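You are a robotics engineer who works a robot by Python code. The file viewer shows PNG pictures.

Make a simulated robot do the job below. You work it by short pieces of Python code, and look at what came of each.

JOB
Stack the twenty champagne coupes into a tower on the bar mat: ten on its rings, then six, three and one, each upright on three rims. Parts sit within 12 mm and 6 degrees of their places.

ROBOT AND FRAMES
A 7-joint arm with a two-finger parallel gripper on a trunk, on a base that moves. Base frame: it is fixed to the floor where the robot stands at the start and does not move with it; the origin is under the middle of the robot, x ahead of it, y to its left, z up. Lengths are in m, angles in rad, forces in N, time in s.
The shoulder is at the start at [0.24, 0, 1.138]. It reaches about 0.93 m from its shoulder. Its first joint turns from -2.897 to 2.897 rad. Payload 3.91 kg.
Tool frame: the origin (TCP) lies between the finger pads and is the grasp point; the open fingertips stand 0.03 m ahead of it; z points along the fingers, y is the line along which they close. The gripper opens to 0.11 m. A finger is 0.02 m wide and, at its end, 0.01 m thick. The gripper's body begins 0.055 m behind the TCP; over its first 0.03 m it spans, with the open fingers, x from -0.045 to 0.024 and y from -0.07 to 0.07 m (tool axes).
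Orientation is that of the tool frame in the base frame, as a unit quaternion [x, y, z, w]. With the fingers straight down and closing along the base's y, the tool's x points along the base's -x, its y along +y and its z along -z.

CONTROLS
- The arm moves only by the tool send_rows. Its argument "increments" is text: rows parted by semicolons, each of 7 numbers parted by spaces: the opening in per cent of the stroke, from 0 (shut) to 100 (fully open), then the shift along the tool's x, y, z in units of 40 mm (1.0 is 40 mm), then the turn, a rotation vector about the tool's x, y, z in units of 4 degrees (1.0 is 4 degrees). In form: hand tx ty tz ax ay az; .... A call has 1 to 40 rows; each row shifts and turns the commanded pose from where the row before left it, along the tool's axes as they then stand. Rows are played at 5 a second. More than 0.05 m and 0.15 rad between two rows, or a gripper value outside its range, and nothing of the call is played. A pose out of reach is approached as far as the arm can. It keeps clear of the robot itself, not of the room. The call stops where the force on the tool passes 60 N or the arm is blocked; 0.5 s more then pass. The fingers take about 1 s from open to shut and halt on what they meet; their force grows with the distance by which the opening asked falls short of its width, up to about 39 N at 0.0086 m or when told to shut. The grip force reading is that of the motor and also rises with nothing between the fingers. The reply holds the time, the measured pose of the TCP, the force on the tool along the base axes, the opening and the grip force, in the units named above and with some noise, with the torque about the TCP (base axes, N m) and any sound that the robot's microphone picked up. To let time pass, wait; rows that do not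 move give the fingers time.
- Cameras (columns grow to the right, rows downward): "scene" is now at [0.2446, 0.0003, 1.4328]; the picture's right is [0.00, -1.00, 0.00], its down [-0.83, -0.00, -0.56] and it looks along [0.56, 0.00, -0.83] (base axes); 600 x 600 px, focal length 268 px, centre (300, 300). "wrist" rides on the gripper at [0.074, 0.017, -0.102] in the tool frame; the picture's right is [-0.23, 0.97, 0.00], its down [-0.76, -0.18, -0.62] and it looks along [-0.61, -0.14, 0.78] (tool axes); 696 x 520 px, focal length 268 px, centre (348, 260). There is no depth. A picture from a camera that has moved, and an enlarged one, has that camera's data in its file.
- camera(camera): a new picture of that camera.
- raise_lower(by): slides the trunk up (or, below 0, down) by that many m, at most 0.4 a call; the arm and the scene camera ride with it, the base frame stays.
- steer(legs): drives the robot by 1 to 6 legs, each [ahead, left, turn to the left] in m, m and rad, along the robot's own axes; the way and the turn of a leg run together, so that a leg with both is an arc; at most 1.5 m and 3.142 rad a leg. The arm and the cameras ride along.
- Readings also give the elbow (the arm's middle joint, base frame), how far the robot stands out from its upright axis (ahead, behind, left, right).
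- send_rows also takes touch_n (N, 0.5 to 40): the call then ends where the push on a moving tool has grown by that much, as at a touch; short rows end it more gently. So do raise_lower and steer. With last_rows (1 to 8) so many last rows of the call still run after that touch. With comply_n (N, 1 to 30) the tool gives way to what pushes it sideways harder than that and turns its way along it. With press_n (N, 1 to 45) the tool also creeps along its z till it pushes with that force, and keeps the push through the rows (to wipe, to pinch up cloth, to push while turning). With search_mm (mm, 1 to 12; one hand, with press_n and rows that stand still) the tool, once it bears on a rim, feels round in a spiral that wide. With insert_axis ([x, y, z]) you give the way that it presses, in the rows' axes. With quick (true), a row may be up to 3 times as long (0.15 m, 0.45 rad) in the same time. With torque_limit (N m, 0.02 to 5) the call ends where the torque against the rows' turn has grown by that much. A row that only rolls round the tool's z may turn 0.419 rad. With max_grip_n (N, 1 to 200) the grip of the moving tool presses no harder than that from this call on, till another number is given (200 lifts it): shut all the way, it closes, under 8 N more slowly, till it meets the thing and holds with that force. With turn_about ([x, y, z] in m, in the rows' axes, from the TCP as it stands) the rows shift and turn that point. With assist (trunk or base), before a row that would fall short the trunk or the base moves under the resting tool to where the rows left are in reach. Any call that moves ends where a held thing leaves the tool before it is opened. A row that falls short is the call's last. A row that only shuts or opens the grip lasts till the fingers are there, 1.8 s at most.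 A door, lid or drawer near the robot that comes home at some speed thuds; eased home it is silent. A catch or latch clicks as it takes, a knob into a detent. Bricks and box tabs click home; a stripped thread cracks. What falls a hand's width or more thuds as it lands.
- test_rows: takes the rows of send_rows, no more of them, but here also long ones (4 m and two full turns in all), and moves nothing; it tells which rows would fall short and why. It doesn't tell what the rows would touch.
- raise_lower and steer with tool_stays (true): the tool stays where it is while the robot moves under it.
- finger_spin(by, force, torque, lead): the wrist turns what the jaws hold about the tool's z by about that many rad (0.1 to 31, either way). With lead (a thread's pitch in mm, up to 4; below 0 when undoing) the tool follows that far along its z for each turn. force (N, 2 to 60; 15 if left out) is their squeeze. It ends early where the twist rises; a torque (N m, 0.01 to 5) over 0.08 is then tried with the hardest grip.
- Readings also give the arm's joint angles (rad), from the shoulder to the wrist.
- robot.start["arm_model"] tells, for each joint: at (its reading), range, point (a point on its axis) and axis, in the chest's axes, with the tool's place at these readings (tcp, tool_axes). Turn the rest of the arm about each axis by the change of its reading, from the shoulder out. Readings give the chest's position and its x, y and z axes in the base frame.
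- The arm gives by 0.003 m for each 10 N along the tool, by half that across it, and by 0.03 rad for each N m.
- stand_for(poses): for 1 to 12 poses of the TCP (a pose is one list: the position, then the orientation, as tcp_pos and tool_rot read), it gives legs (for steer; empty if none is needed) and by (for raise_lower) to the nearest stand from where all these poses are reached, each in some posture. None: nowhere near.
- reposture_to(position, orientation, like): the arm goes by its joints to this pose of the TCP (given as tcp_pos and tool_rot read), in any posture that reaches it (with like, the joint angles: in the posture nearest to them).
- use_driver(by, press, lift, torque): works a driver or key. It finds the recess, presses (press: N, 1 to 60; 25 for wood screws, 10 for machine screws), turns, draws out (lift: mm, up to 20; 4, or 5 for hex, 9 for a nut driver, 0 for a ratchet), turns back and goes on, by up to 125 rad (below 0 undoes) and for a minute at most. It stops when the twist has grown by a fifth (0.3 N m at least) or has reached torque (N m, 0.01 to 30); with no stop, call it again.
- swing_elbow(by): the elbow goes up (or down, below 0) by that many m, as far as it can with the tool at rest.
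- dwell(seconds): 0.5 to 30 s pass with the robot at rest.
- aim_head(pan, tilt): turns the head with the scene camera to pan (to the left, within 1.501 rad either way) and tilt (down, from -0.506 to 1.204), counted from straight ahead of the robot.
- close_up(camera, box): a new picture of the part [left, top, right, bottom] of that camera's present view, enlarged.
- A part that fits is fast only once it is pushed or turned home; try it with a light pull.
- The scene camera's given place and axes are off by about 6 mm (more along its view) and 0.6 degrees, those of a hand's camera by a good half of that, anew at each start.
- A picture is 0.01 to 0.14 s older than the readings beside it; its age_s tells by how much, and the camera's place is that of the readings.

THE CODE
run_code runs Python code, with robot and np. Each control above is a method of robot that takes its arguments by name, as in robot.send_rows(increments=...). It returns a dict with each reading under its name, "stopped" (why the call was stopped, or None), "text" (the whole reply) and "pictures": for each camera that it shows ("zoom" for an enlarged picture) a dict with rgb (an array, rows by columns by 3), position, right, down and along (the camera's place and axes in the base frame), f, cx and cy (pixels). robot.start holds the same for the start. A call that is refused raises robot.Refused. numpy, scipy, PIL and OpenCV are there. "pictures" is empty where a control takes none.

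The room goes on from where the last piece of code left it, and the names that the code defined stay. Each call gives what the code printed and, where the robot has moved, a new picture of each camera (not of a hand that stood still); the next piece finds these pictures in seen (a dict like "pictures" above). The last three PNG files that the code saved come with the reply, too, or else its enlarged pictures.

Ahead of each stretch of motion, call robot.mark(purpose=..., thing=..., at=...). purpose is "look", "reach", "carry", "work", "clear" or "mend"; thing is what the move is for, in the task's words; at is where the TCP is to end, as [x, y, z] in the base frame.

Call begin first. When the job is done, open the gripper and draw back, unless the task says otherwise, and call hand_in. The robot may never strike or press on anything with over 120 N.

Request:
begin()

```text
The code runs in /workdir/runs/start0.
t: 0.0
tcp_pos: [0.4036, -0.3819, 1.1056]
tool_rot: [0.001, 1.0, 0.0, 0.001]
force: [-0.5, 0.2, -0.8]
moment: [0.0, 0.02, 0.03]
width: 0.1101
grip_force: 0.1
joint angles: [0.134, 1.775, 1.232, 1.99, -1.902, -1.785, -2.196]
elbow: [0.5817, -0.0796, 1.222]
trunk travel left (down, up): [-0.653, 0.029]
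robot x, y, heading: [0.0022, 0.0007, -0.002]
stands out: [0.654, 0.34, 0.34, 0.453]
chest position: [0.1394, 0.0007, 1.1381]
chest axes: [[1.0, 0.0, 0.0], [0.0, 1.0, 0.0], [0.0, 0.0, 1.0]]
head pan, tilt: [0.003, 0.974]
at 0 s; pictures: scene, wrist
```

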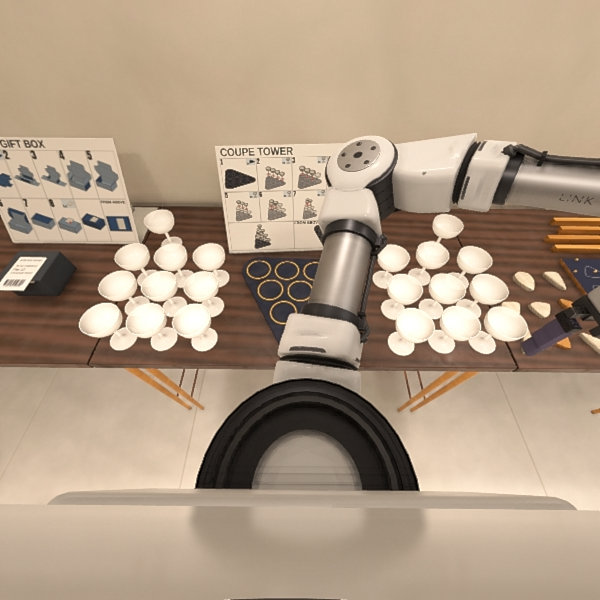

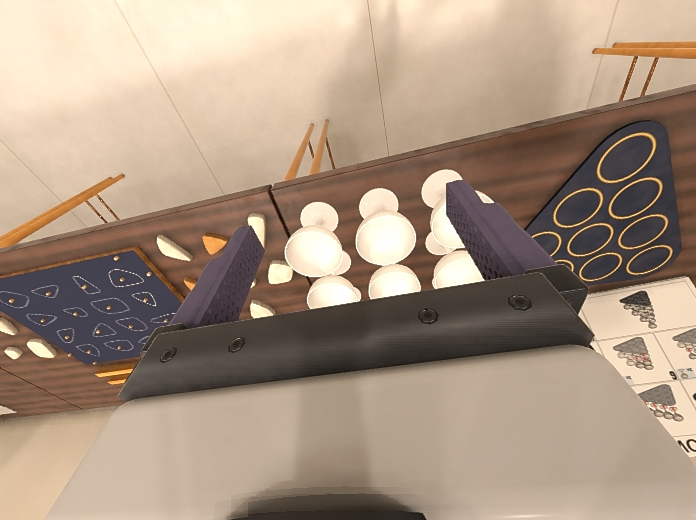

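```python
import json, os
print(robot.start.keys())
print(robot.start['arm_model'])
print(robot.start['text'])
for k,p in robot.start['pictures'].items():
    print(k,{a:b for a,b in p.items() if a!='rgb'})
r=robot.close_up(camera='scene',box=[205,135,345,275])
r2=robot.close_up(camera='scene',box=[70,195,240,365])
r3=robot.close_up(camera='scene',box=[365,195,535,365])
print(r['text'])
print({a:b for a,b in r['pictures']['zoom'].items() if a!='rgb'}, r['pictures']['zoom']['rgb'].shape)
```

```text
dict_keys(['stopped', 'text', 't', 'tcp_pos', 'tool_rot', 'force', 'moment', 'width', 'grip_force', 'joint angles', 'elbow', 'trunk travel left (down, up)', 'robot x, y, heading', 'stands out', 'chest position', 'chest axes', 'head pan, tilt', 'pictures', 'arm_model'])
{'at': [0.13422, 1.77587, 1.23238, 1.9902, -1.90258, -1.78617, -2.19615], 'range': [[-2.86234, 2.86234], [-1.15192, 2.16421], [-2.56563, 2.56563], [0.03491, 2.56563], [-2.86234, 2.86234], [-2.00713, 2.00713], [-3.00197, 3.00197]], 'point': [[0.1, 0.0, 0.1], [0.1, 0.0, 0.0], [0.2048, -0.0142, 0.022], [0.4425, -0.0798, 0.0848], [0.4051, -0.1886, 0.1207], [0.2652, -0.3825, 0.173], [0.2652, -0.3825, 0.103]], 'axis': [[0.0, 0.0, -1.0], [-0.1339, -0.991, 0.0], [0.9702, -0.1311, 0.2036], [0.1459, -0.3548, -0.9235], [-0.5717, -0.7921, 0.214], [-0.8109, 0.5852, -0.0001], [-0.0001, -0.0003, -1.0]], 'slides': [False, False, False, False, False, False, False], 'tcp': [0.2651, -0.3826, -0.032], 'tool_axes': [[-1.0, -0.0002, 0.0001], [-0.0002, 1.0, -0.0003], [-0.0001, -0.0003, -1.0]]}
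t: 0.0
tcp_pos: [0.4036, -0.3819, 1.1056]
tool_rot: [0.001, 1.0, 0.0, 0.001]
force: [-0.5, 0.2, -0.8]
moment: [0.0, 0.02, 0.03]
width: 0.1101
grip_force: 0.1
joint angles: [0.134, 1.775, 1.232, 1.99, -1.902, -1.785, -2.196]
elbow: [0.5817, -0.0796, 1.222]
trunk travel left (down, up): [-0.653, 0.029]
robot x, y, heading: [0.0022, 0.0007, -0.002]
stands out: [0.654, 0.34, 0.34, 0.453]
chest position: [0.1394, 0.0007, 1.1381]
chest axes: [[1.0, 0.0, 0.0], [0.0, 1.0, 0.0], [0.0, 0.0, 1.0]]
head pan, tilt: [0.003, 0.974]
scene {'position': array([2.4460e-01, 3.0000e-04, 1.4328e+00]), 'right': array([ 0.0038, -1.    ,  0.    ]), 'down': array([-0.8274, -0.0031, -0.5616]), 'along': array([ 0.5616,  0.0021, -0.8274]), 'f': 267.9, 'cx': 300.0, 'cy': 300.0, 'age_s': 0.039}
wrist {'position': array([ 0.3304, -0.3659,  1.2072]), 'right': array([ 2.265e-01,  9.740e-01, -8.000e-04]), 'down': array([ 0.7621, -0.1768,  0.6229]), 'along': array([ 0.6066, -0.1417, -0.7824]), 'f': 267.9, 'cx': 348.0, 'cy': 260.0, 'age_s': 0.047}
4.29 times; it has an f, cx and cy of its own
{'position': array([2.4460e-01, 3.0000e-04, 1.4328e+00]), 'right': array([ 0.0038, -1.    ,  0.    ]), 'down': array([-0.8274, -0.0031, -0.5616]), 'along': array([ 0.5616,  0.0021, -0.8274]), 'f': 1148.0, 'cx': 407.1, 'cy': 707.1, 'age_s': 0.039} (600, 600, 3)
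at 0 s; pictures: 002_zoom.png, 003_zoom.png, 004_zoom.png
```

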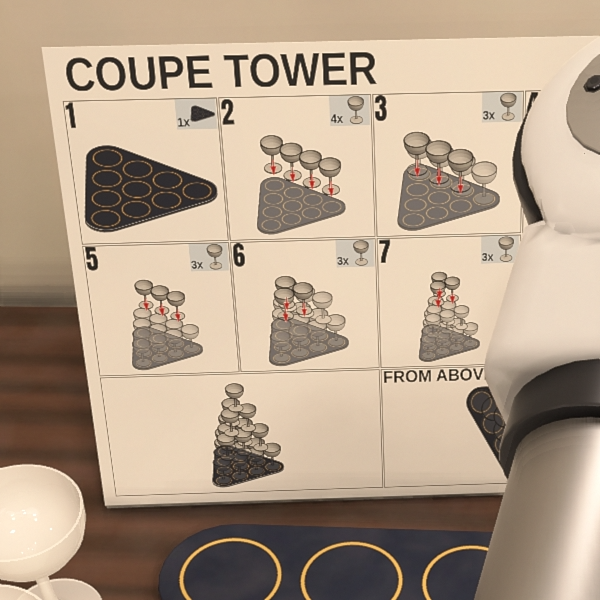

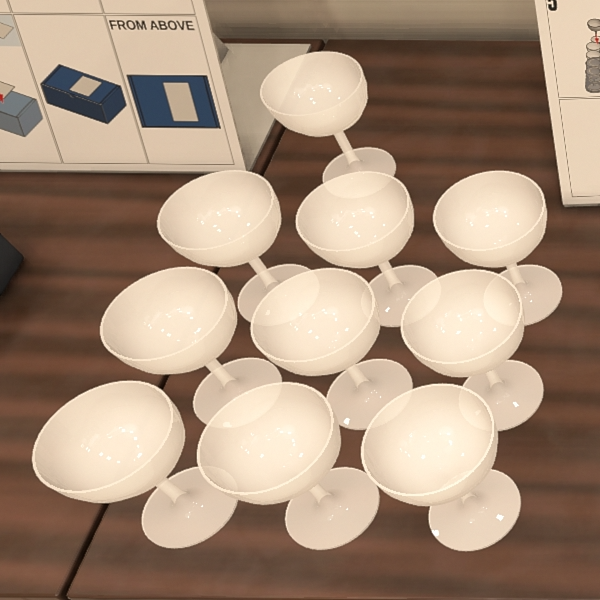

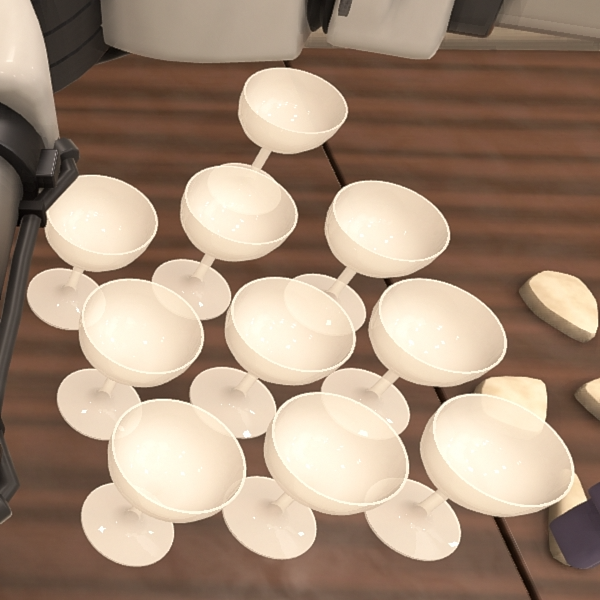

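```python
from PIL import Image, ImageDraw
import cv2
from scipy.spatial.transform import Rotation as Rot
from scipy.optimize import least_squares
Z={}
def zoom(name,cam,box):
    r=robot.close_up(camera=cam,box=box); Z[name]=r['pictures']['zoom']; return Z[name]
Z['card']=r['pictures']['zoom'];Z['L0']=r2['pictures']['zoom'];Z['R0']=r3['pictures']['zoom']
zoom('w_mat','wrist',[510,105,696,300])
zoom('w_gl','wrist',[270,155,500,325])
zoom('s_mat','scene',[230,245,350,365])
print(os.getcwd(),os.listdir('.'))
```

```text
/workdir/runs/start0 ['now.json', '.link', '.new', '.mark', '.shown', 'printed.txt', 'pics']
at 0 s; pictures: 005_zoom.png, 006_zoom.png, 007_zoom.png
```

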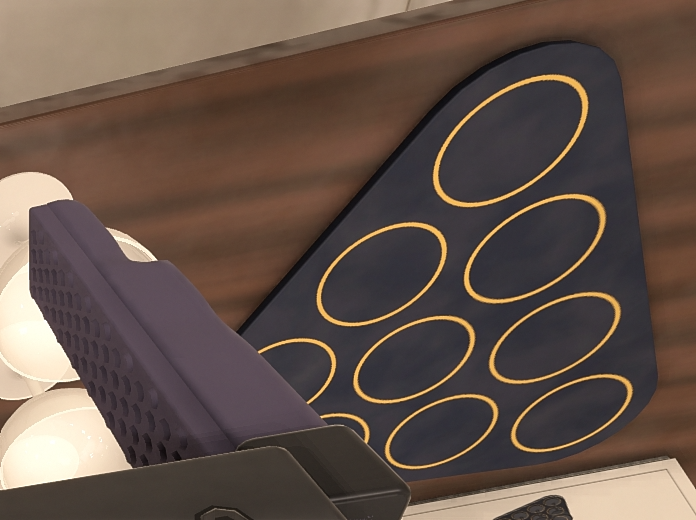

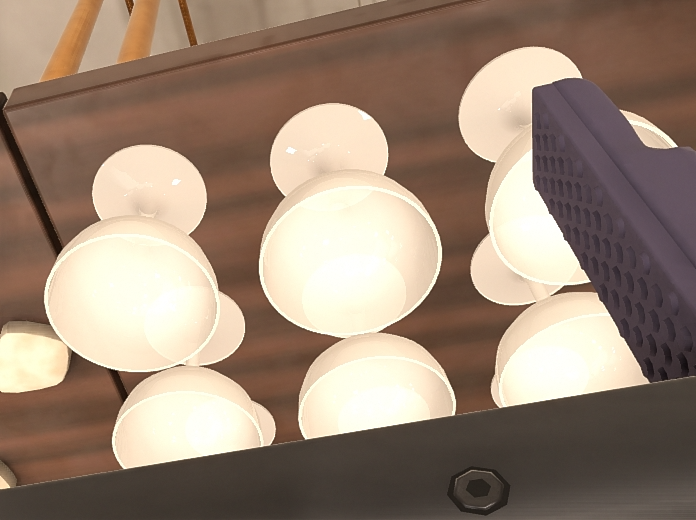

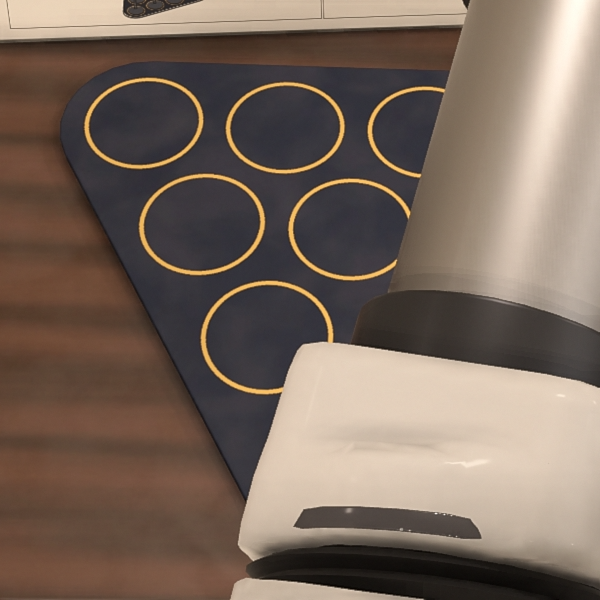

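```python
def ray(p,u,v):
    d=np.array(p['along'])+np.array(p['right'])*(u-p['cx'])/p['f']+np.array(p['down'])*(v-p['cy'])/p['f']
    return np.array(p['position'],float),d/np.linalg.norm(d)
def proj(p,X):
    X=np.atleast_2d(X)-np.array(p['position'])
    z=X@np.array(p['along'])
    return np.stack([p['cx']+p['f']*(X@np.array(p['right']))/z,p['cy']+p['f']*(X@np.array(p['down']))/z],-1)
def onz(p,u,v,z):
    o,d=ray(p,u,v); return o+d*(z-o[2])/d[2]
def tri(*obs):
    A=np.zeros((3,3));b=np.zeros(3);rs=[]
    for p,u,v in obs:
        o,d=ray(p,u,v);M=np.eye(3)-np.outer(d,d);A+=M;b+=M@o;rs.append((M,o))
    X=np.linalg.solve(A,b)
    return X,[round(float(np.linalg.norm(M@(X-o)))*1000,1) for M,o in rs]
np.set_printoptions(precision=4,suppress=True,linewidth=160)
s,w=Z['s_mat'],Z['w_mat']
for n,a,b in [('A0',(144,123),(572,413)),('A1',(285,128),(442,431)),('B0',(202,224),(555,337)),('B1',(351,229),(414,359)),('C0',(267,337),(535,248))]:
    print(n,tri((s,*a),(w,*b)))
s,w=Z['R0'],Z['w_gl']
for n,a,b in [('foot R',(413,519),(149,193)),('foot M',(270,518),(329,154)),('rim R',(502,450),(131,303)),('rim M',(340,449),(350,261))]:
    print(n,tri((s,*a),(w,*b)))
```

```text
A0 (array([0.7807, 0.1295, 0.8022]), [3.6, 3.6])
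A1 (array([0.7772, 0.0427, 0.8027]), [3.2, 3.2])
B0 (array([0.7042, 0.0887, 0.8021]), [3.4, 3.4])
B1 (array([0.7014, 0.0019, 0.8025]), [2.8, 2.8])
C0 (array([0.6277, 0.0477, 0.8024]), [2.8, 2.8])
foot R (array([ 0.5434, -0.4664,  0.8023]), [0.3, 0.3])
foot M (array([ 0.5438, -0.3631,  0.8009]), [0.8, 0.8])
rim R (array([ 0.5441, -0.4665,  0.9039]), [0.1, 0.1])
rim M (array([ 0.544 , -0.3629,  0.9039]), [0.3, 0.3])
at 0 s; pictures: none, as the robot has not moved
```

```python
from scipy.ndimage import map_coordinates, gaussian_filter
def circ(c,r,n=120):
    t=np.linspace(0,2*np.pi,n,endpoint=False)
    return np.stack([c[0]+r*np.cos(t),c[1]+r*np.sin(t),np.full(n,c[2])],-1)
def draw(p,circles,name,scale=1,pts=None,col=(255,0,0)):
    im=Image.fromarray(p['rgb'].astype(np.uint8)); im=im.resize((int(im.width*scale),int(im.height*scale)),Image.LANCZOS); d=ImageDraw.Draw(im)
    for c,r in circles:
        for q in proj(p,circ(c,r,60)):
            x,y=(q+0.0)*scale; d.ellipse([x-.6,y-.6,x+.6,y+.6],fill=col)
    if pts is not None:
        for q in proj(p,pts):
            x,y=q*scale; d.ellipse([x-1.5,y-1.5,x+1.5,y+1.5],fill=(0,200,255))
    im.save(name)
# ring pixels -> plane
def ringpts(p,z):
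    a=p['rgb'].astype(int)
    m=(a[...,0]>200)&(a[...,1]>140)&(a[...,0]-a[...,2]>100)
    v,u=np.nonzero(m)
    return np.array([onz(p,uu+.5,vv+.5,z) for uu,vv in zip(u,v)])
def fitc(P,c0,r0,tol=0.006):
    c=np.array(c0[:2],float);r=r0
    for it in range(5):
        d=np.linalg.norm(P[:,:2]-c,axis=1); m=abs(d-r)<tol
        Q=P[m,:2]
        if len(Q)<20: return None
        s=least_squares(lambda x:np.linalg.norm(Q-x[:2],axis=1)-x[2],[*c,r]).x; c=s[:2];r=s[2]
    return c,r,len(Q),np.std(np.linalg.norm(Q-c,axis=1))
rg={'A0':(.7807,.1295),'A1':(.7772,.0427),'A2':(.774,-.044),'A3':(.77,-.131),'B0':(.7042,.0887),'B1':(.7014,.0019),'B2':(.698,-.085),'C0':(.6277,.0477),'C1':(.625,-.039),'D0':(.551,.007)}
for nm in ['s_mat','w_mat']:
    P=ringpts(Z[nm],0.8025)
    for k,c in rg.items():
        print(nm,k,fitc(P,c,0.036))
zoom('g1','scene',[478,298,538,358])
zoom('g2','scene',[165,297,225,357])
zoom('g3','scene',[135,200,195,260])
```

```text
s_mat A0 (array([0.7858, 0.1293]), np.float64(0.035193919649036884), 967, np.float64(0.0006308821647148473))
s_mat A1 (array([0.7824, 0.0421]), np.float64(0.035162083312457515), 961, np.float64(0.0006239173488924068))
s_mat A2 (array([ 0.7791, -0.0451]), np.float64(0.0351760725679538), 528, np.float64(0.0006450276629054699))
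s_mat A3 None
s_mat B0 (array([0.7087, 0.0884]), np.float64(0.03527036675608938), 1115, np.float64(0.0006188180330899596))
s_mat B1 (array([0.7054, 0.0012]), np.float64(0.03523479432894969), 971, np.float64(0.0006399945044852309))
s_mat B2 None
s_mat C0 (array([0.6316, 0.0475]), np.float64(0.0351747061593824), 1098, np.float64(0.0006433215934959987))
s_mat C1 None
s_mat D0 None
w_mat A0 (array([0.7768, 0.1267]), np.float64(0.034482843027736555), 637, np.float64(0.000589539736617179))
w_mat A1 (array([0.7748, 0.041 ]), np.float64(0.03452771920166876), 608, np.float64(0.0005937305198544553))
w_mat A2 (array([ 0.7724, -0.0444]), np.float64(0.0341995878076628), 178, np.float64(0.0006266747046749973))
w_mat A3 None
w_mat B0 (array([0.7018, 0.0864]), np.float64(0.03463946547395201), 841, np.float64(0.0006004430073341319))
w_mat B1 (array([0.6997, 0.0006]), np.float64(0.034688649697314375), 832, np.float64(0.0006323178171113995))
w_mat B2 (array([ 0.6974, -0.085 ]), np.float64(0.0344853707794561), 396, np.float64(0.0006413950852674773))
w_mat C0 (array([0.6265, 0.0461]), np.float64(0.03464702055440353), 1147, np.float64(0.0006307734030468246))
w_mat C1 (array([ 0.6243, -0.0399]), np.float64(0.034677819348755946), 1092, np.float64(0.0006372927368414621))
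w_mat D0 (array([0.551 , 0.0056]), np.float64(0.034799140249492176), 1570, np.float64(0.0006353971313530796))
at 0 s; pictures: 008_zoom.png, 009_zoom.png, 010_zoom.png
```

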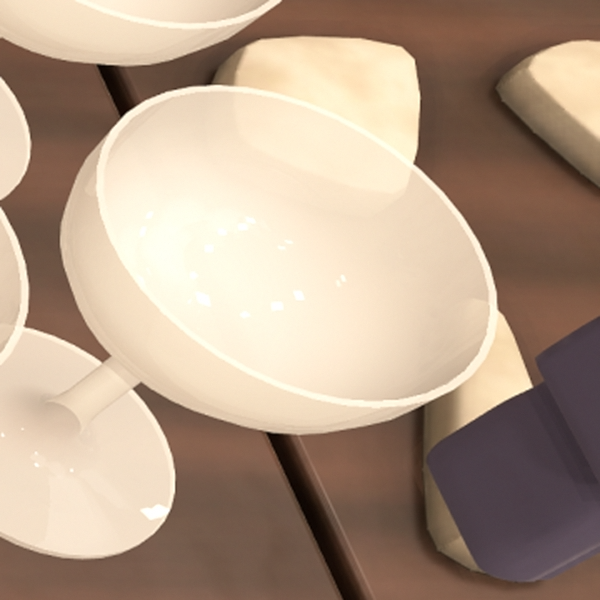

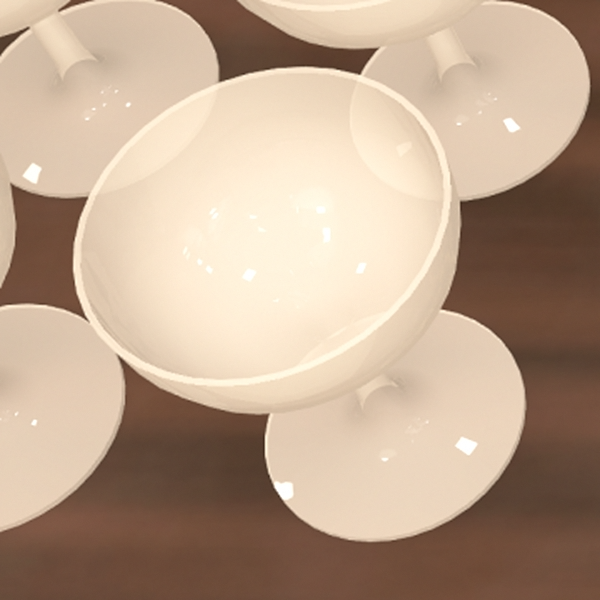

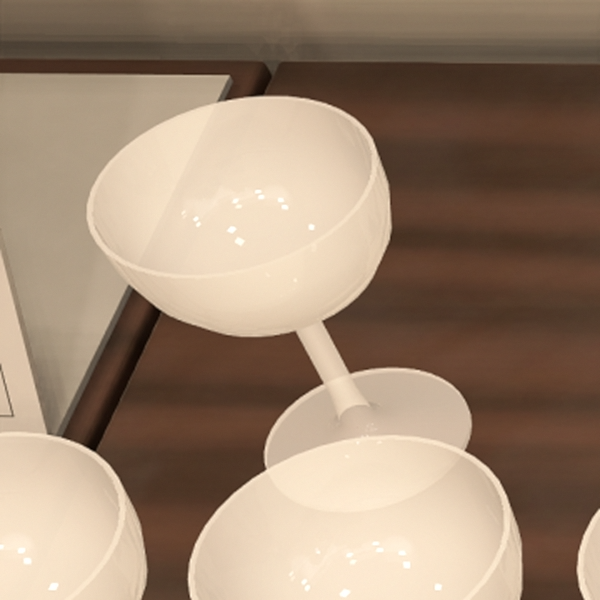

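```python
def gray(p): 
    return p['rgb'].astype(float).mean(-1)
def samp(g,uv): return map_coordinates(g,[uv[...,1]-.5,uv[...,0]-.5],order=1,mode='nearest')
def edgepts(p,c,r,win=5,mode='ridge',n=120,sig=0.8,thr=2.0,rw=2.0):
    g=gaussian_filter(gray(p),sig)
    P=proj(p,circ(c,r,n)); T=np.roll(P,-1,0)-np.roll(P,1,0); N=np.stack([T[:,1],-T[:,0]],-1); N/=np.linalg.norm(N,axis=1)[:,None]
    C=P.mean(0); N*=np.sign(((P-C)*N).sum(1))[:,None]
    s=np.arange(-win,win+.01,.25)
    f=lambda o: samp(g,P[:,None,:]+N[:,None,:]*(s+o)[None,:,None])
    if mode=='ridge': sc=np.minimum(f(0)-f(rw),f(0)-f(-rw))
    elif mode=='out': sc=f(-1)-f(1)
    elif mode=='in': sc=f(1)-f(-1)
    i=sc.argmax(1); best=sc[np.arange(n),i]
    Q=P+N*s[i][:,None]
    H,W=g.shape
    ok=(best>thr)&(i>0)&(i<len(s)-1)&(Q[:,0]>3)&(Q[:,0]<W-3)&(Q[:,1]>3)&(Q[:,1]<H-3)
    return Q[ok]
def onzs(p,Q,z):
    d=np.array(p['along'])[None]+np.array(p['right'])[None]*((Q[:,0:1]-p['cx'])/p['f'])+np.array(p['down'])[None]*((Q[:,1:2]-p['cy'])/p['f'])
    o=np.array(p['position']); return o+d*((z-o[2])/d[:,2:3])
def fitrim(p,c,r,mode='ridge',fixr=False,wins=(10,5,3),**k):
    c=np.array(c,float)
    for win in wins:
        Q=edgepts(p,c,r,win,mode,**k)
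        if len(Q)<12: return None
        W=onzs(p,Q,c[2])[:,:2]
        if fixr:
            x=least_squares(lambda x:np.linalg.norm(W-x[:2],axis=1)-r,c[:2],loss='cauchy',f_scale=0.0004).x; c[:2]=x
        else:
            x=least_squares(lambda x:np.linalg.norm(W-x[:2],axis=1)-x[2],[*c[:2],r],loss='cauchy',f_scale=0.0004).x; c[:2]=x[:2]; r=x[2]
    e=np.linalg.norm(W-c[:2],axis=1)-r
    return c,r,int((abs(e)<0.0006).sum()),Q
ZR=0.904
rimsL=[(107,441),(266,442),(428,444),(167,314),(312,315),(461,316),(216,211),(353,212),(489,211),(311,86)]
rimsR=[(178,455),(338,449),(500,449),(142,326),(291,324),(440,325),(101,216),(240,206),(389,222),(295,101)]
G0={}
for nm,L in (('L0',rimsL),('R0',rimsR)):
    cs=[]
    for i,(u,v) in enumerate(L):
        c,r_,n,Q=fitrim(Z[nm],onz(Z[nm],u,v,ZR),0.041)
        print(nm,i,c,round(r_,4),n); cs.append((c,r_)); G0[nm[0]+str(i)]=c
    draw(Z[nm],cs,nm+'.png',1.5)
```

```text
L0 0 [0.5514 0.4588 0.904 ] 0.0408 120
L0 1 [0.5507 0.3537 0.904 ] 0.0408 119
L0 2 [0.5501 0.2487 0.904 ] 0.0407 118
L0 3 [0.6511 0.4581 0.904 ] 0.0407 116
L0 4 [0.6505 0.3531 0.904 ] 0.0407 106
L0 5 [0.6498 0.2481 0.904 ] 0.0407 114
L0 6 [0.751  0.4575 0.904 ] 0.0406 108
L0 7 [0.7503 0.3525 0.904 ] 0.0406 105
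L0 8 [0.7511 0.2485 0.904 ] 0.0405 117
L0 9 [0.8976 0.4283 0.904 ] 0.0406 75
R0 0 [ 0.5401 -0.2587  0.904 ] 0.0406 112
R0 1 [ 0.5458 -0.3633  0.904 ] 0.0405 107
R0 2 [ 0.5451 -0.4674  0.904 ] 0.0405 105
R0 3 [ 0.6431 -0.258   0.904 ] 0.0405 108
R0 4 [ 0.645  -0.3637  0.904 ] 0.0404 103
R0 5 [ 0.6441 -0.4675  0.904 ] 0.0404 104
R0 6 [ 0.7485 -0.2501  0.904 ] 0.0402 82
R0 7 [ 0.7594 -0.3588  0.904 ] 0.0404 96
R0 8 [ 0.743  -0.4678  0.904 ] 0.0403 93
R0 9 [ 0.879  -0.4374  0.904 ] 0.0402 86
at 0 s; pictures: L0.png, R0.png
```

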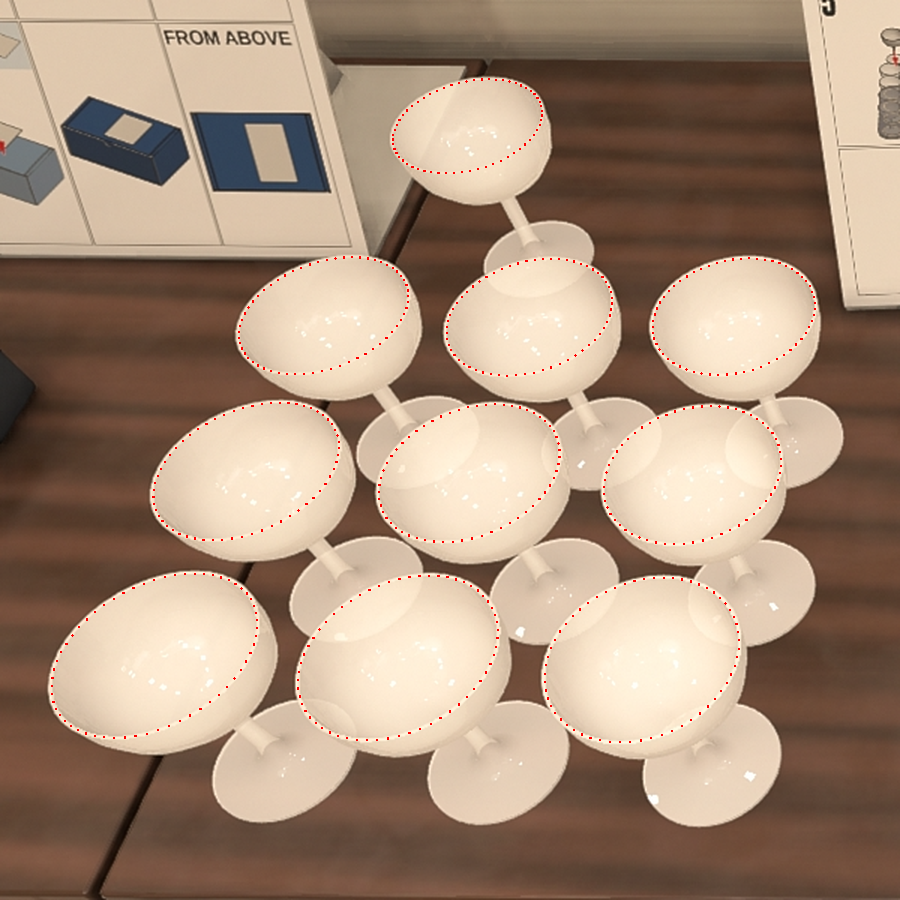

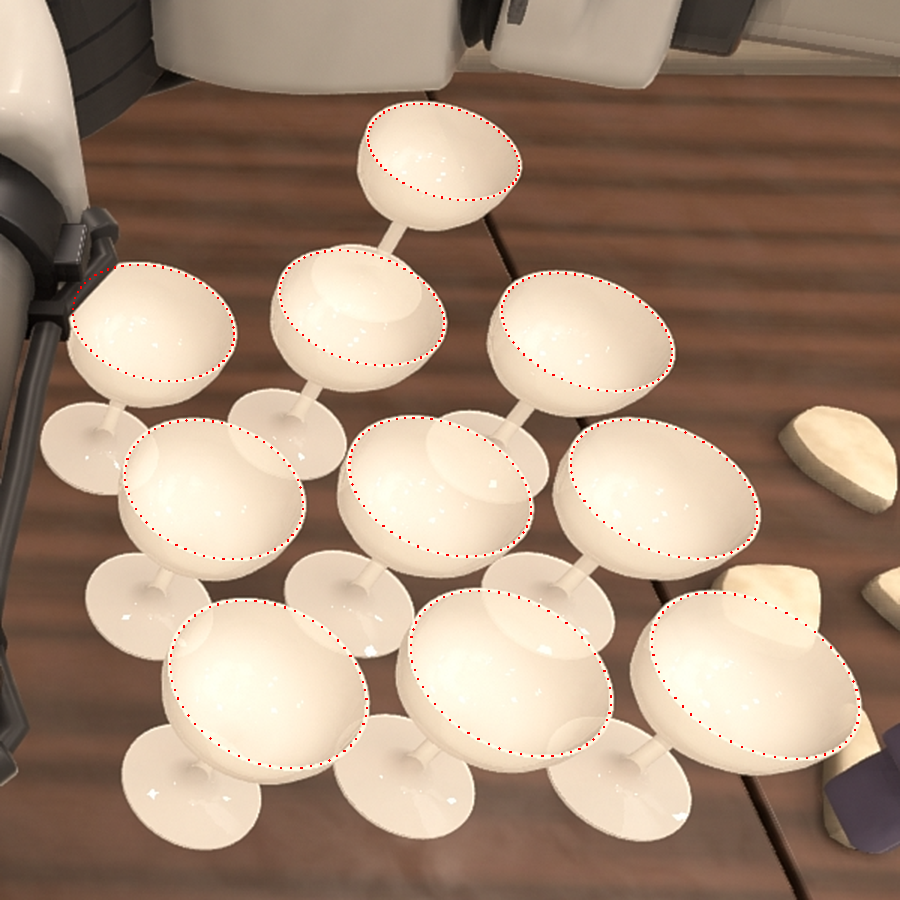

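```python
feetL=[(190,507),(332,508),(475,509),(237,394),(370,394),(503,395)]
feetR=[(127,524),(270,518),(413,519),(99,404),(233,402),(365,403)]
for nm,L in (('L0',feetL),('R0',feetR)):
    for i,(u,v) in enumerate(L):
        c,r_,n,Q=fitrim(Z[nm],onz(Z[nm],u,v,0.801),0.032,mode='out',thr=12)
        print(nm,i,c,round(r_,4),n,(c-G0[nm[0]+str(i)])[:2]*1000)
r=robot.camera(camera='wrist'); print(r.keys()); print(r['text'])
for i in range(4):
    r=robot.camera(camera='wrist'); p=r['pictures']['wrist']; print(p['position'],p['along'],p['right'])
def quat_phi(phi):
    a=np.radians(phi); y=np.array([np.cos(a),np.sin(a),0]); z=np.array([0,0,-1.]); return np.stack([np.cross(y,z),y,z],1)
def pose(p,phi): return [*map(float,p),*map(float,Rot.from_matrix(quat_phi(phi)).as_quat())]
for name,ps in {'right':[pose([.879,-.437,.92],60),pose([.879,-.437,1.05],60),pose([.55,0,.92],90),pose([.55,0,1.05],90),pose([.785,.13,1.05],140),pose([.545,-.467,.92],45)],
 'left':[pose([.898,.428,.92],120),pose([.898,.428,1.05],120),pose([.6,0,1.03],90),pose([.705,0,1.25],90),pose([.755,-.09,1.16],140),pose([.55,.46,.92],135)],
 'top':[pose([.705,0,1.28],90)],
 'both':[pose([.898,.428,.92],120),pose([.898,.428,1.05],120),pose([.879,-.437,1.05],60),pose([.55,0,.92],90),pose([.705,0,1.27],90)]}.items():
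    print(name,robot.stand_for(poses=ps)['text'])
zoom('f1','wrist',[430,165,600,325]); zoom('f2','wrist',[130,210,300,370]); zoom('f3','scene',[510,280,600,370])
```

```text
L0 0 [0.5515 0.4586 0.801 ] 0.0338 88 [ 0.0595 -0.1678]
L0 1 [0.5505 0.3536 0.801 ] 0.0335 90 [-0.1874 -0.0727]
L0 2 [0.5497 0.2489 0.801 ] 0.0333 89 [-0.4032  0.1629]
L0 3 [0.6515 0.4588 0.801 ] 0.0333 76 [0.371  0.7454]
L0 4 [0.6504 0.3536 0.801 ] 0.0334 74 [-0.1733  0.4672]
L0 5 [0.6492 0.2486 0.801 ] 0.0336 64 [-0.6032  0.5514]
R0 0 [ 0.5399 -0.2582  0.801 ] 0.0331 89 [-0.1208  0.501 ]
R0 1 [ 0.5458 -0.3628  0.801 ] 0.0333 83 [0.0282 0.5484]
R0 2 [ 0.5454 -0.4667  0.801 ] 0.0335 87 [0.2723 0.6885]
R0 3 [ 0.6429 -0.2578  0.801 ] 0.0334 72 [-0.1732  0.2117]
R0 4 [ 0.6452 -0.3636  0.801 ] 0.0333 84 [0.1753 0.0989]
R0 5 [ 0.6447 -0.4678  0.801 ] 0.0329 79 [ 0.5936 -0.3734]
dict_keys(['stopped', 'text', 'taken', 'pictures'])
taken
[ 0.3304 -0.3659  1.2072] [ 0.6066 -0.1417 -0.7824] [ 0.2265  0.974  -0.0008]
[ 0.3304 -0.3659  1.2072] [ 0.6066 -0.1417 -0.7824] [ 0.2265  0.974  -0.0008]
[ 0.3304 -0.3659  1.2072] [ 0.6066 -0.1417 -0.7824] [ 0.2265  0.974  -0.0008]
[ 0.3304 -0.3659  1.2072] [ 0.6066 -0.1417 -0.7824] [ 0.2265  0.974  -0.0008]
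right legs: [[0.15, -0.225, 0.0]]
by: 0.0
left legs: [[0.15, 0.15, 0.0]]
by: 0.0
top legs: []
by: 0.0
both legs: None
by: None
at 0 s; pictures: scene, wrist, 020_zoom.png, 021_zoom.png, 022_zoom.png
```

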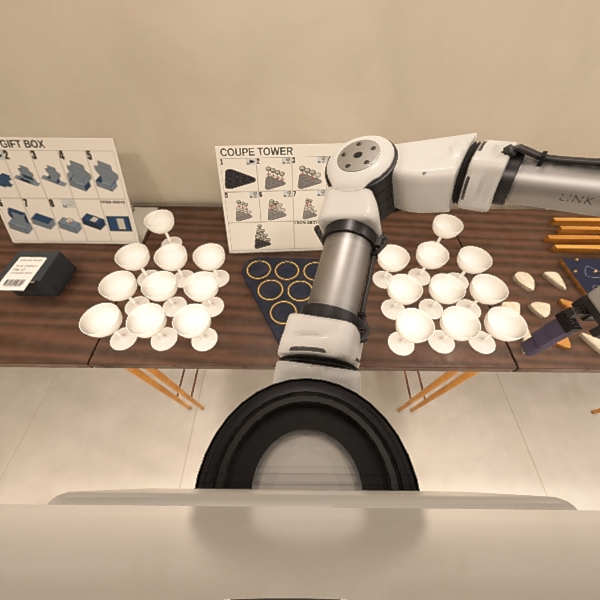

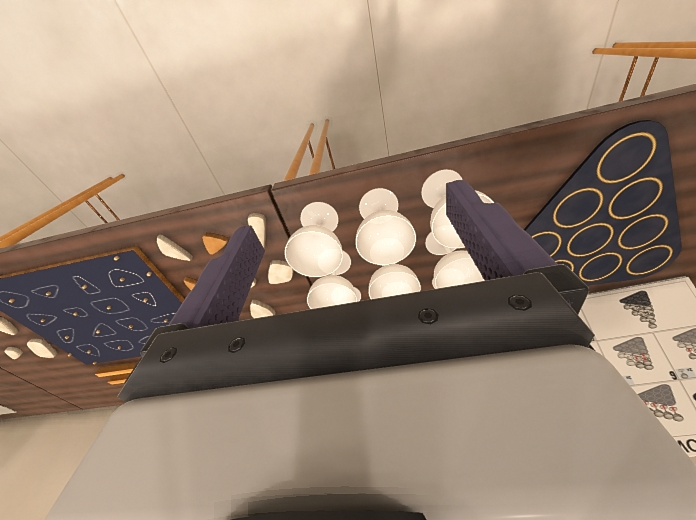

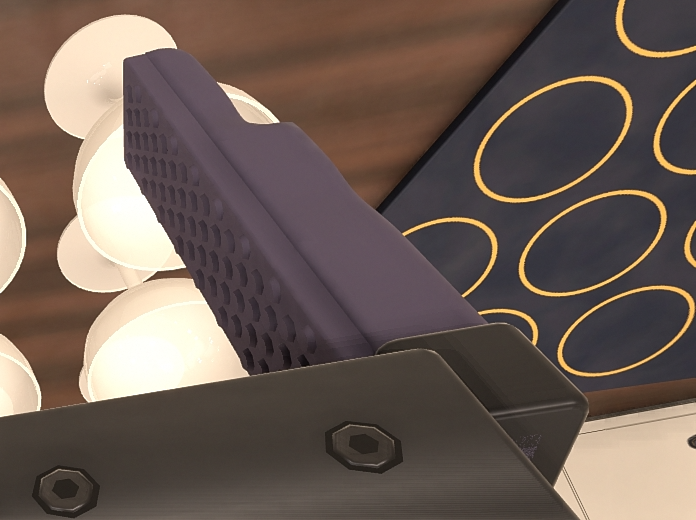

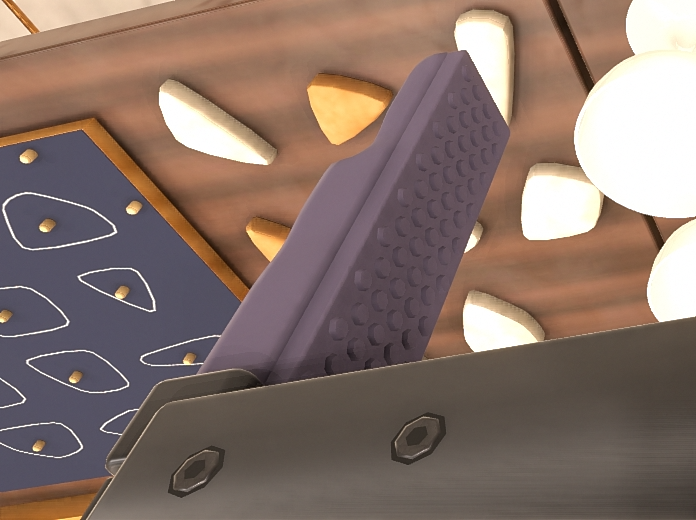

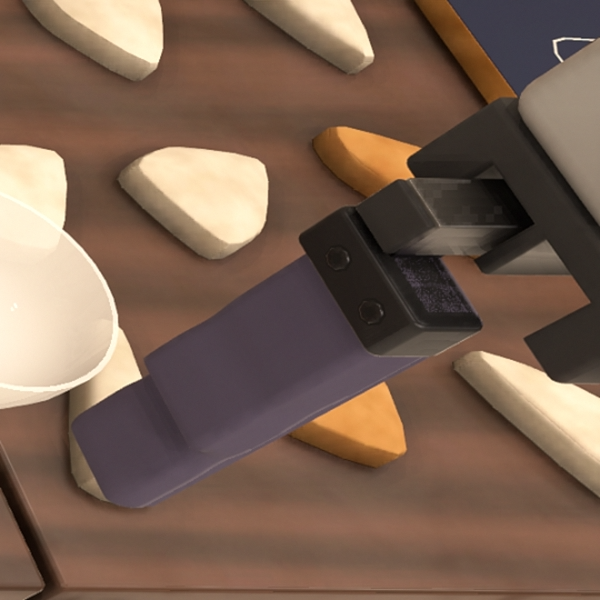

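```python
AM=robot.start['arm_model']
q0=np.array(AM['at']);PT=np.array(AM['point']);AX=np.array(AM['axis']);AX/=np.linalg.norm(AX,axis=1)[:,None];RG=np.array(AM['range'])
T0=np.array(AM['tcp']);R0m=np.array(AM['tool_axes']).T
def fk(q):
    R=np.eye(3);t=np.zeros(3);pts=[]
    for i in range(7):
        pts.append(R@PT[i]+t)
        Ri=Rot.from_rotvec(AX[i]*(q[i]-q0[i])).as_matrix()
        t=t+R@(PT[i]-Ri@PT[i]);R=R@Ri
    return R@T0+t,R@R0m,np.array(pts)
for q4 in [0.035,0.2,0.4,0.6,0.8,1.0,2.0,2.4,2.565]:
    q=q0.copy();q[3]=q4;p,R,pts=fk(q);print(q4,np.linalg.norm(pts[5]-pts[1]))
print(fk(np.zeros(7)))
def ik(p,R,chest,qs,w=0.002):
    def res(q):
        a,B,_=fk(q)
        return np.r_[a+chest-p,0.3*Rot.from_matrix(B@R.T).as_rotvec(),w*(q-qs)]
    s=least_squares(res,np.clip(qs,RG[:,0]+.011,RG[:,1]-.011),bounds=(RG[:,0]+.01,RG[:,1]-.01))
    return s.x,np.linalg.norm(s.fun[:6])
ch0=np.array(robot.start['chest position'])
for base in [(0,0),(0.08,-0.1),(0.1,-0.15)]:
    ch=ch0+np.array([*base,0])
    print(base)
    for p,phi in [([.879,-.437,.92],60),([.879,-.437,1.05],60),([.743,-.468,1.05],60),([.55,0,.92],90),([.55,0,1.05],90),([.785,.13,1.05],140),([.54,-.26,.92],45),([.705,0,1.26],90)]:
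        q,e=ik(np.array(p),quat_phi(phi),ch,q0);print(p,q.round(2),round(e,4),(fk(q)[2][3]+ch).round(3))
s=robot.start['pictures']['scene']
print('table edge',[onz(s,u,v,0.799) for u,v in [(150,367),(230,368),(400,371),(560,372)]])
print('card',[onz(s,u,v,0.799) for u,v in [(229,253),(318,250)]], 'gift card',onz(s,140,242,.799))
```

```text
0.035 0.7211535866993403
0.2 0.7234716960139967
0.4 0.7196846440555662
0.6 0.70870674107736
0.8 0.6906476746593819
1.0 0.6656878850277844
2.0 0.4483621028029538
2.4 0.3266222139274913
2.565 0.2723139929280234
(array([ 0.0997,  0.    , -0.925 ]), array([[-1.    , -0.0001,  0.    ],
       [-0.0001,  1.    ,  0.0001],
       [-0.    ,  0.0001, -1.    ]]), array([[ 0.1   ,  0.    ,  0.1   ],
       [ 0.1   ,  0.    ,  0.    ],
       [ 0.1   , -0.    , -0.108 ],
       [ 0.1352,  0.    , -0.36  ],
       [ 0.0999,  0.    , -0.4753],
       [ 0.0998,  0.0001, -0.72  ],
       [ 0.0998,  0.0001, -0.79  ]]))
(0, 0)
[0.879, -0.437, 0.92] [ 0.5   1.55  1.51  0.2  -1.49 -1.48 -0.18] 0.0428 [ 0.538 -0.203  1.132]
[0.879, -0.437, 1.05] [ 0.5   1.71  1.48  0.2  -1.5  -1.64 -0.18] 0.05 [ 0.535 -0.201  1.193]
[0.743, -0.468, 1.05] [ 0.38  1.72  1.5   0.73 -1.62 -1.73 -0.6 ] 0.0001 [ 0.556 -0.164  1.195]
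[0.55, 0, 0.92] [-1.22  1.59  1.62  2.45 -1.54 -1.52 -1.23] 0.0 [0.396 0.327 1.144]
[0.55, 0, 1.05] [-1.09  1.42  1.11  2.38 -1.81 -2.   -1.31] 0.0 [0.432 0.304 1.099]
[0.785, 0.13, 1.05] [-0.98  1.65  1.35  1.51 -1.63 -1.8  -1.41] 0.0 [0.466 0.28  1.173]
[0.54, -0.26, 0.92] [-0.37  1.57  1.61  2.17 -1.55 -1.54 -1.02] 0.0 [0.588 0.098 1.136]
[0.705, 0, 1.26] [-0.86  2.    1.12  1.53 -2.02 -2.   -0.86] 0.0 [0.472 0.224 1.302]
(0.08, -0.1)
[0.879, -0.437, 0.92] [ 0.    1.55  1.58  1.08 -1.56 -1.55 -0.56] 0.0001 [ 0.679 -0.136  1.131]
[0.879, -0.437, 1.05] [ 0.03  1.71  1.46  1.01 -1.63 -1.74 -0.53] 0.0001 [ 0.674 -0.146  1.192]
[0.743, -0.468, 1.05] [-0.04  1.68  1.39  1.51 -1.67 -1.76 -0.96] 0.0 [ 0.678 -0.12   1.183]
[0.55, 0, 0.92] [-1.68  1.65  1.65  2.56 -1.59 -1.47 -0.87] 0.0198 [0.316 0.261 1.165]
[0.55, 0, 1.05] [-1.56  1.4   1.05  2.55 -1.92 -2.   -1.02] 0.0001 [0.354 0.258 1.095]
[0.785, 0.13, 1.05] [-1.28  1.59  1.29  1.68 -1.62 -1.85 -1.28] 0.0 [0.454 0.236 1.154]
[0.54, -0.26, 0.92] [-0.65  1.59  1.63  2.56 -1.54 -1.52 -1.12] 0.0018 [0.628 0.09  1.143]
[0.705, 0, 1.26] [-1.24  1.98  1.    1.75 -2.13 -2.   -0.75] 0.0 [0.451 0.197 1.299]
(0.1, -0.15)
[0.879, -0.437, 0.92] [-0.17  1.55  1.58  1.32 -1.56 -1.55 -0.63] 0.0 [ 0.7   -0.123  1.132]
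[0.879, -0.437, 1.05] [-0.15  1.69  1.42  1.26 -1.64 -1.75 -0.61] 0.0 [ 0.697 -0.132  1.187]
[0.743, -0.468, 1.05] [-0.18  1.65  1.34  1.7  -1.68 -1.78 -1.02] 0.0 [ 0.698 -0.118  1.175]
[0.55, 0, 0.92] [-1.89  1.65  1.65  2.56 -1.58 -1.47 -0.66] 0.0139 [0.261 0.203 1.164]
[0.55, 0, 1.05] [-1.76  1.4   1.06  2.53 -1.91 -2.   -0.8 ] 0.0001 [0.301 0.208 1.096]
[0.785, 0.13, 1.05] [-1.37  1.59  1.29  1.66 -1.61 -1.85 -1.17] 0.0 [0.444 0.197 1.153]
[0.54, -0.26, 0.92] [-0.77  1.65  1.65  2.56 -1.62 -1.48 -0.99] 0.0379 [0.622 0.075 1.165]
[0.705, 0, 1.26] [-1.39  1.98  1.    1.76 -2.13 -2.   -0.62] 0.0 [0.428 0.162 1.299]
table edge [array([0.4755, 0.3678, 0.799 ]), array([0.4737, 0.1719, 0.799 ]), array([ 0.4678, -0.2412,  0.799 ]), array([ 0.4668, -0.6276,  0.799 ])]
card [array([0.8583, 0.2331, 0.799 ]), array([ 0.8729, -0.0563,  0.799 ])] gift card [0.9077 0.5391 0.799 ]
at 0 s; pictures: none, as the robot has not moved
```

```python
def camR(p): 
    R=np.stack([p['right'],p['down'],p['along']],1).astype(float); U,_,V=np.linalg.svd(R); return U@V
w0=robot.start['pictures']['wrist']
Rt0=Rot.from_quat(robot.start['tool_rot']).as_matrix(); pt0=np.array(robot.start['tcp_pos'])
print('mount from readings',Rt0.T@(w0['position']-pt0)); print(Rt0.T@camR(w0))
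print('mount from model',R0m.T@(w0['position']-(T0+ch0))); print(R0m.T@camR(w0))
MR=R0m.T@camR(w0); MP=np.array([0.074,0.017,-0.102])
def toolpose(p):
    R=camR(p)@MR.T; return np.array(p['position'])-R@MP,R
tp,tR=toolpose(w0); print(tp)
for nm,sy in (('f1',1),('f2',-1)):
    pts=np.array([[.01,sy*.055,.03],[-.01,sy*.055,.03],[.01,sy*.065,.03],[.01,sy*.055,0],[-.01,sy*.055,0],[.01,sy*.055,-.03],[-.01,sy*.055,-.02]])
    print(nm,proj(Z[nm],tp+pts@tR.T))
    draw(Z[nm],[],nm+'.png',1.5,pts=tp+pts@tR.T)
pts=np.array([[.01,.055,.03],[-.01,.055,.03],[.01,.065,.03],[-.01,.065,.03]])
print(proj(Z['f3'],tp+pts@tR.T))
s=robot.start['pictures']['scene']
for z in [0.95,1.0,1.02,1.05]: print(z,onz(s,215,146,z))
```

```text
mount from readings [ 0.073   0.0159 -0.1017]
[[-0.2246 -0.7637 -0.6053]
 [ 0.9745 -0.1752 -0.1405]
 [ 0.0012 -0.6214  0.7835]]
mount from model [ 0.0741  0.016  -0.1011]
[[-0.2267 -0.762  -0.6066]
 [ 0.974  -0.1771 -0.1416]
 [ 0.0005 -0.6229  0.7823]]
[ 0.4044 -0.3829  1.1052]
f1 [[133.7053  52.8562]
 [133.4494 162.8634]
 [199.8183  38.7787]
 [201.6783 143.489 ]
 [194.7968 265.3192]
 [305.1933 281.5122]
 [250.275  357.9728]]
f2 [[462.5955  44.1325]
 [510.0399 133.5681]
 [410.3508  55.2569]
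 [404.6297 148.8742]
 [464.9639 244.1866]
 [320.8353 300.2872]
 [425.5319 340.9543]]
[[147.8525 500.1585]
 [103.6602 413.9502]
 [100.6877 500.0067]
 [ 57.8544 413.8077]]
0.95 [1.2359 0.3076 0.95  ]
1.0 [1.1333 0.2758 1.    ]
1.02 [1.0922 0.2631 1.02  ]
1.05 [1.0306 0.244  1.05  ]
at 0 s; pictures: f1.png, f2.png
```

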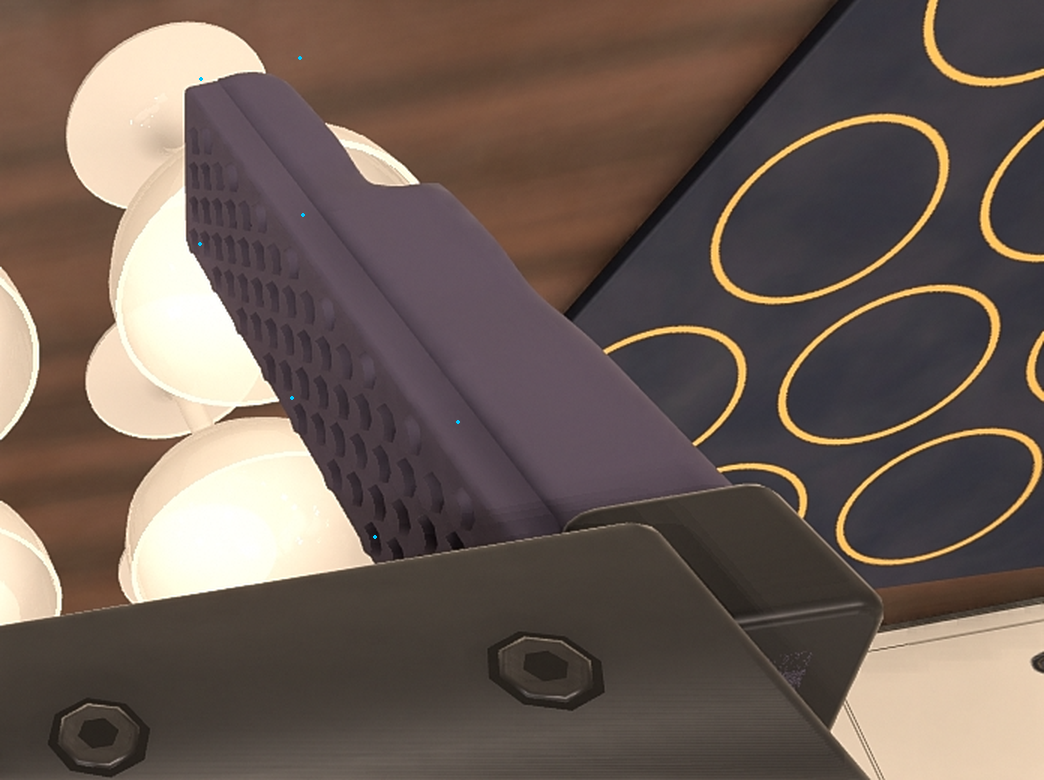

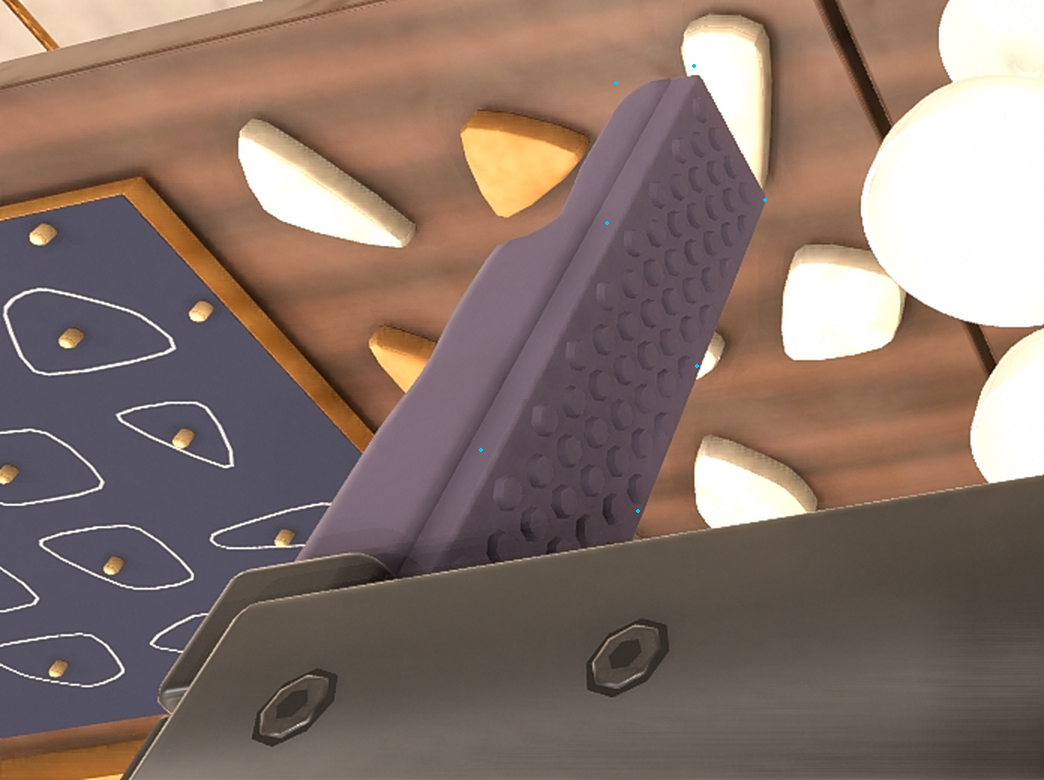

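```python
def Rtool(phi,tilt=0.0):
    # closing axis at azimuth phi; tilt>0 leans the wrist towards the tool's +x side
    return quat_phi(phi)@Rot.from_rotvec([0,-np.radians(tilt),0]).as_matrix()
print(Rtool(90,25))
CMD={'p':tp.copy(),'R':tR.copy(),'hand':100.0}
LOG=[]
def sstep(x): x=np.clip(x,0,1); return x*x*(3-2*x)
def rounded(pts,radii,n=40):
    pts=[np.array(p,float) for p in pts]; out=[pts[0]]
    for i in range(1,len(pts)-1):
        a,b,c=pts[i-1],pts[i],pts[i+1]
        ra,rb=radii[i-1] if hasattr(radii[i-1],'__len__') else (radii[i-1],)*2
        la,lc=np.linalg.norm(a-b),np.linalg.norm(c-b)
        ra=min(ra,la*(1 if i==1 else .5)); rb=min(rb,lc*(1 if i==len(pts)-2 else .5))
        s=b+(a-b)/la*ra; e=b+(c-b)/lc*rb
        out+=list(np.linspace(out[-1],s,n)[1:])
        t=np.linspace(0,1,n)[1:,None]; out+=list((1-t)**2*s+2*t*(1-t)*b+t*t*e)
    out+=list(np.linspace(out[-1],pts[-1],n)[1:])
    P=np.array(out); s=np.r_[0,np.cumsum(np.linalg.norm(np.diff(P,axis=0),axis=1))]
    u=np.linspace(0,s[-1],max(20,int(s[-1]/0.002)))
    return np.stack([np.interp(u,s,P[:,k]) for k in range(3)],1)
def orient(P,Ra,Rb,d0=0.0,d1=0.0):
    s=np.r_[0,np.cumsum(np.linalg.norm(np.diff(P,axis=0),axis=1))]
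    x=np.clip((s-d0)/max(s[-1]-d0-d1,1e-6),0,1); f=0.5*x+0.5*sstep(x)
    rv=Rot.from_matrix(Rb@Ra.T).as_rotvec()
    return (Rot.from_rotvec(f[:,None]*rv)*Rot.from_matrix(Ra))
def timed(P,Rs,vmax=0.042,wmax=0.125,a0=0.22,a1=0.16):
    dp=np.linalg.norm(np.diff(P,axis=0),axis=1); dr=(Rs[1:]*Rs[:-1].inv()).magnitude()
    s=np.r_[0,np.cumsum(np.maximum(np.maximum(dp/vmax,dr/wmax),1e-9))]; S=s[-1]
    N=1
    while True:
        k=np.arange(N)+.5; v=np.minimum(1,np.minimum(a0*k,a1*(N-k)))
        if v.sum()>=S: break
        N+=1
    u=np.cumsum(v)*S/v.sum(); idx=np.interp(u,s,np.arange(len(s)))
    out=[]
    for x in idx:
        i=min(int(x),len(s)-2); f=x-i
        out.append((P[i]*(1-f)+P[i+1]*f,(Rot.from_rotvec(f*(Rs[i+1]*Rs[i].inv()).as_rotvec())*Rs[i]).as_matrix()))
    return out
def mkrows(poses,hands,p=None,R=None):
    p=CMD['p'] if p is None else p; R=CMD['R'] if R is None else R; rows=[]
    if np.isscalar(hands): hands=[hands]*len(poses)
    for (p2,R2),h in zip(poses,hands):
        t=R.T@(p2-p)/0.04; a=Rot.from_matrix(R.T@R2).as_rotvec()/np.radians(4)
        rows.append('%.2f '%h+' '.join('%.5f'%x for x in [*t,*a])); p,R=p2,R2
    return '; '.join(rows)
def report(r):
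    print({k:r[k] for k in ['stopped','t','tcp_pos','force','width','grip_force','elbow','joint angles']})
    extra=[l for l in r['text'].split('\n') if l.split(':')[0] not in ('t','tcp_pos','tool_rot','force','moment','width','grip_force','joint angles','elbow','trunk travel left (down, up)','robot x, y, heading','stands out','chest position','chest axes','head pan, tilt')]
    if extra: print('  text:',extra)
def go(poses,hands,**k):
    r=robot.send_rows(increments=mkrows(poses,hands),**k)
    CMD['p'],CMD['R']=poses[-1][0].copy(),poses[-1][1].copy(); CMD['hand']=hands if np.isscalar(hands) else hands[-1]
    LOG.append({'r':{a:b for a,b in r.items() if a!='pictures'},'cmd':(CMD['p'].copy(),CMD['R'].copy()),'pics':r['pictures']})
    report(r)
    print('  meas-cmd mm',(np.array(r['tcp_pos'])-CMD['p'])*1000,'deg',np.degrees((Rot.from_quat(r['tool_rot'])*Rot.from_matrix(CMD['R']).inv()).as_rotvec()).round(2))
    if 'wrist' in r['pictures']:
        a,B=toolpose(r['pictures']['wrist']); print('  cam-cmd mm',(a-CMD['p'])*1000,'deg',np.degrees(Rot.from_matrix(B@CMD['R'].T).as_rotvec()).round(2))
    return r
tgt=np.array([0.5395,-0.2583,0.968])
P=rounded([CMD['p'],tgt+[0,0,0.05],tgt],[(0.12,0.05)])
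ps=timed(P,orient(P,CMD['R'],Rtool(45),0,0.01))
print(len(ps)); print(robot.test_rows(increments=mkrows(ps,100))['text'])
```

```text
[[-0.9063  0.      0.4226]
 [ 0.      1.     -0.    ]
 [-0.4226  0.     -0.9063]]
13
every row is in reach
at 0 s; pictures: scene, wrist
```

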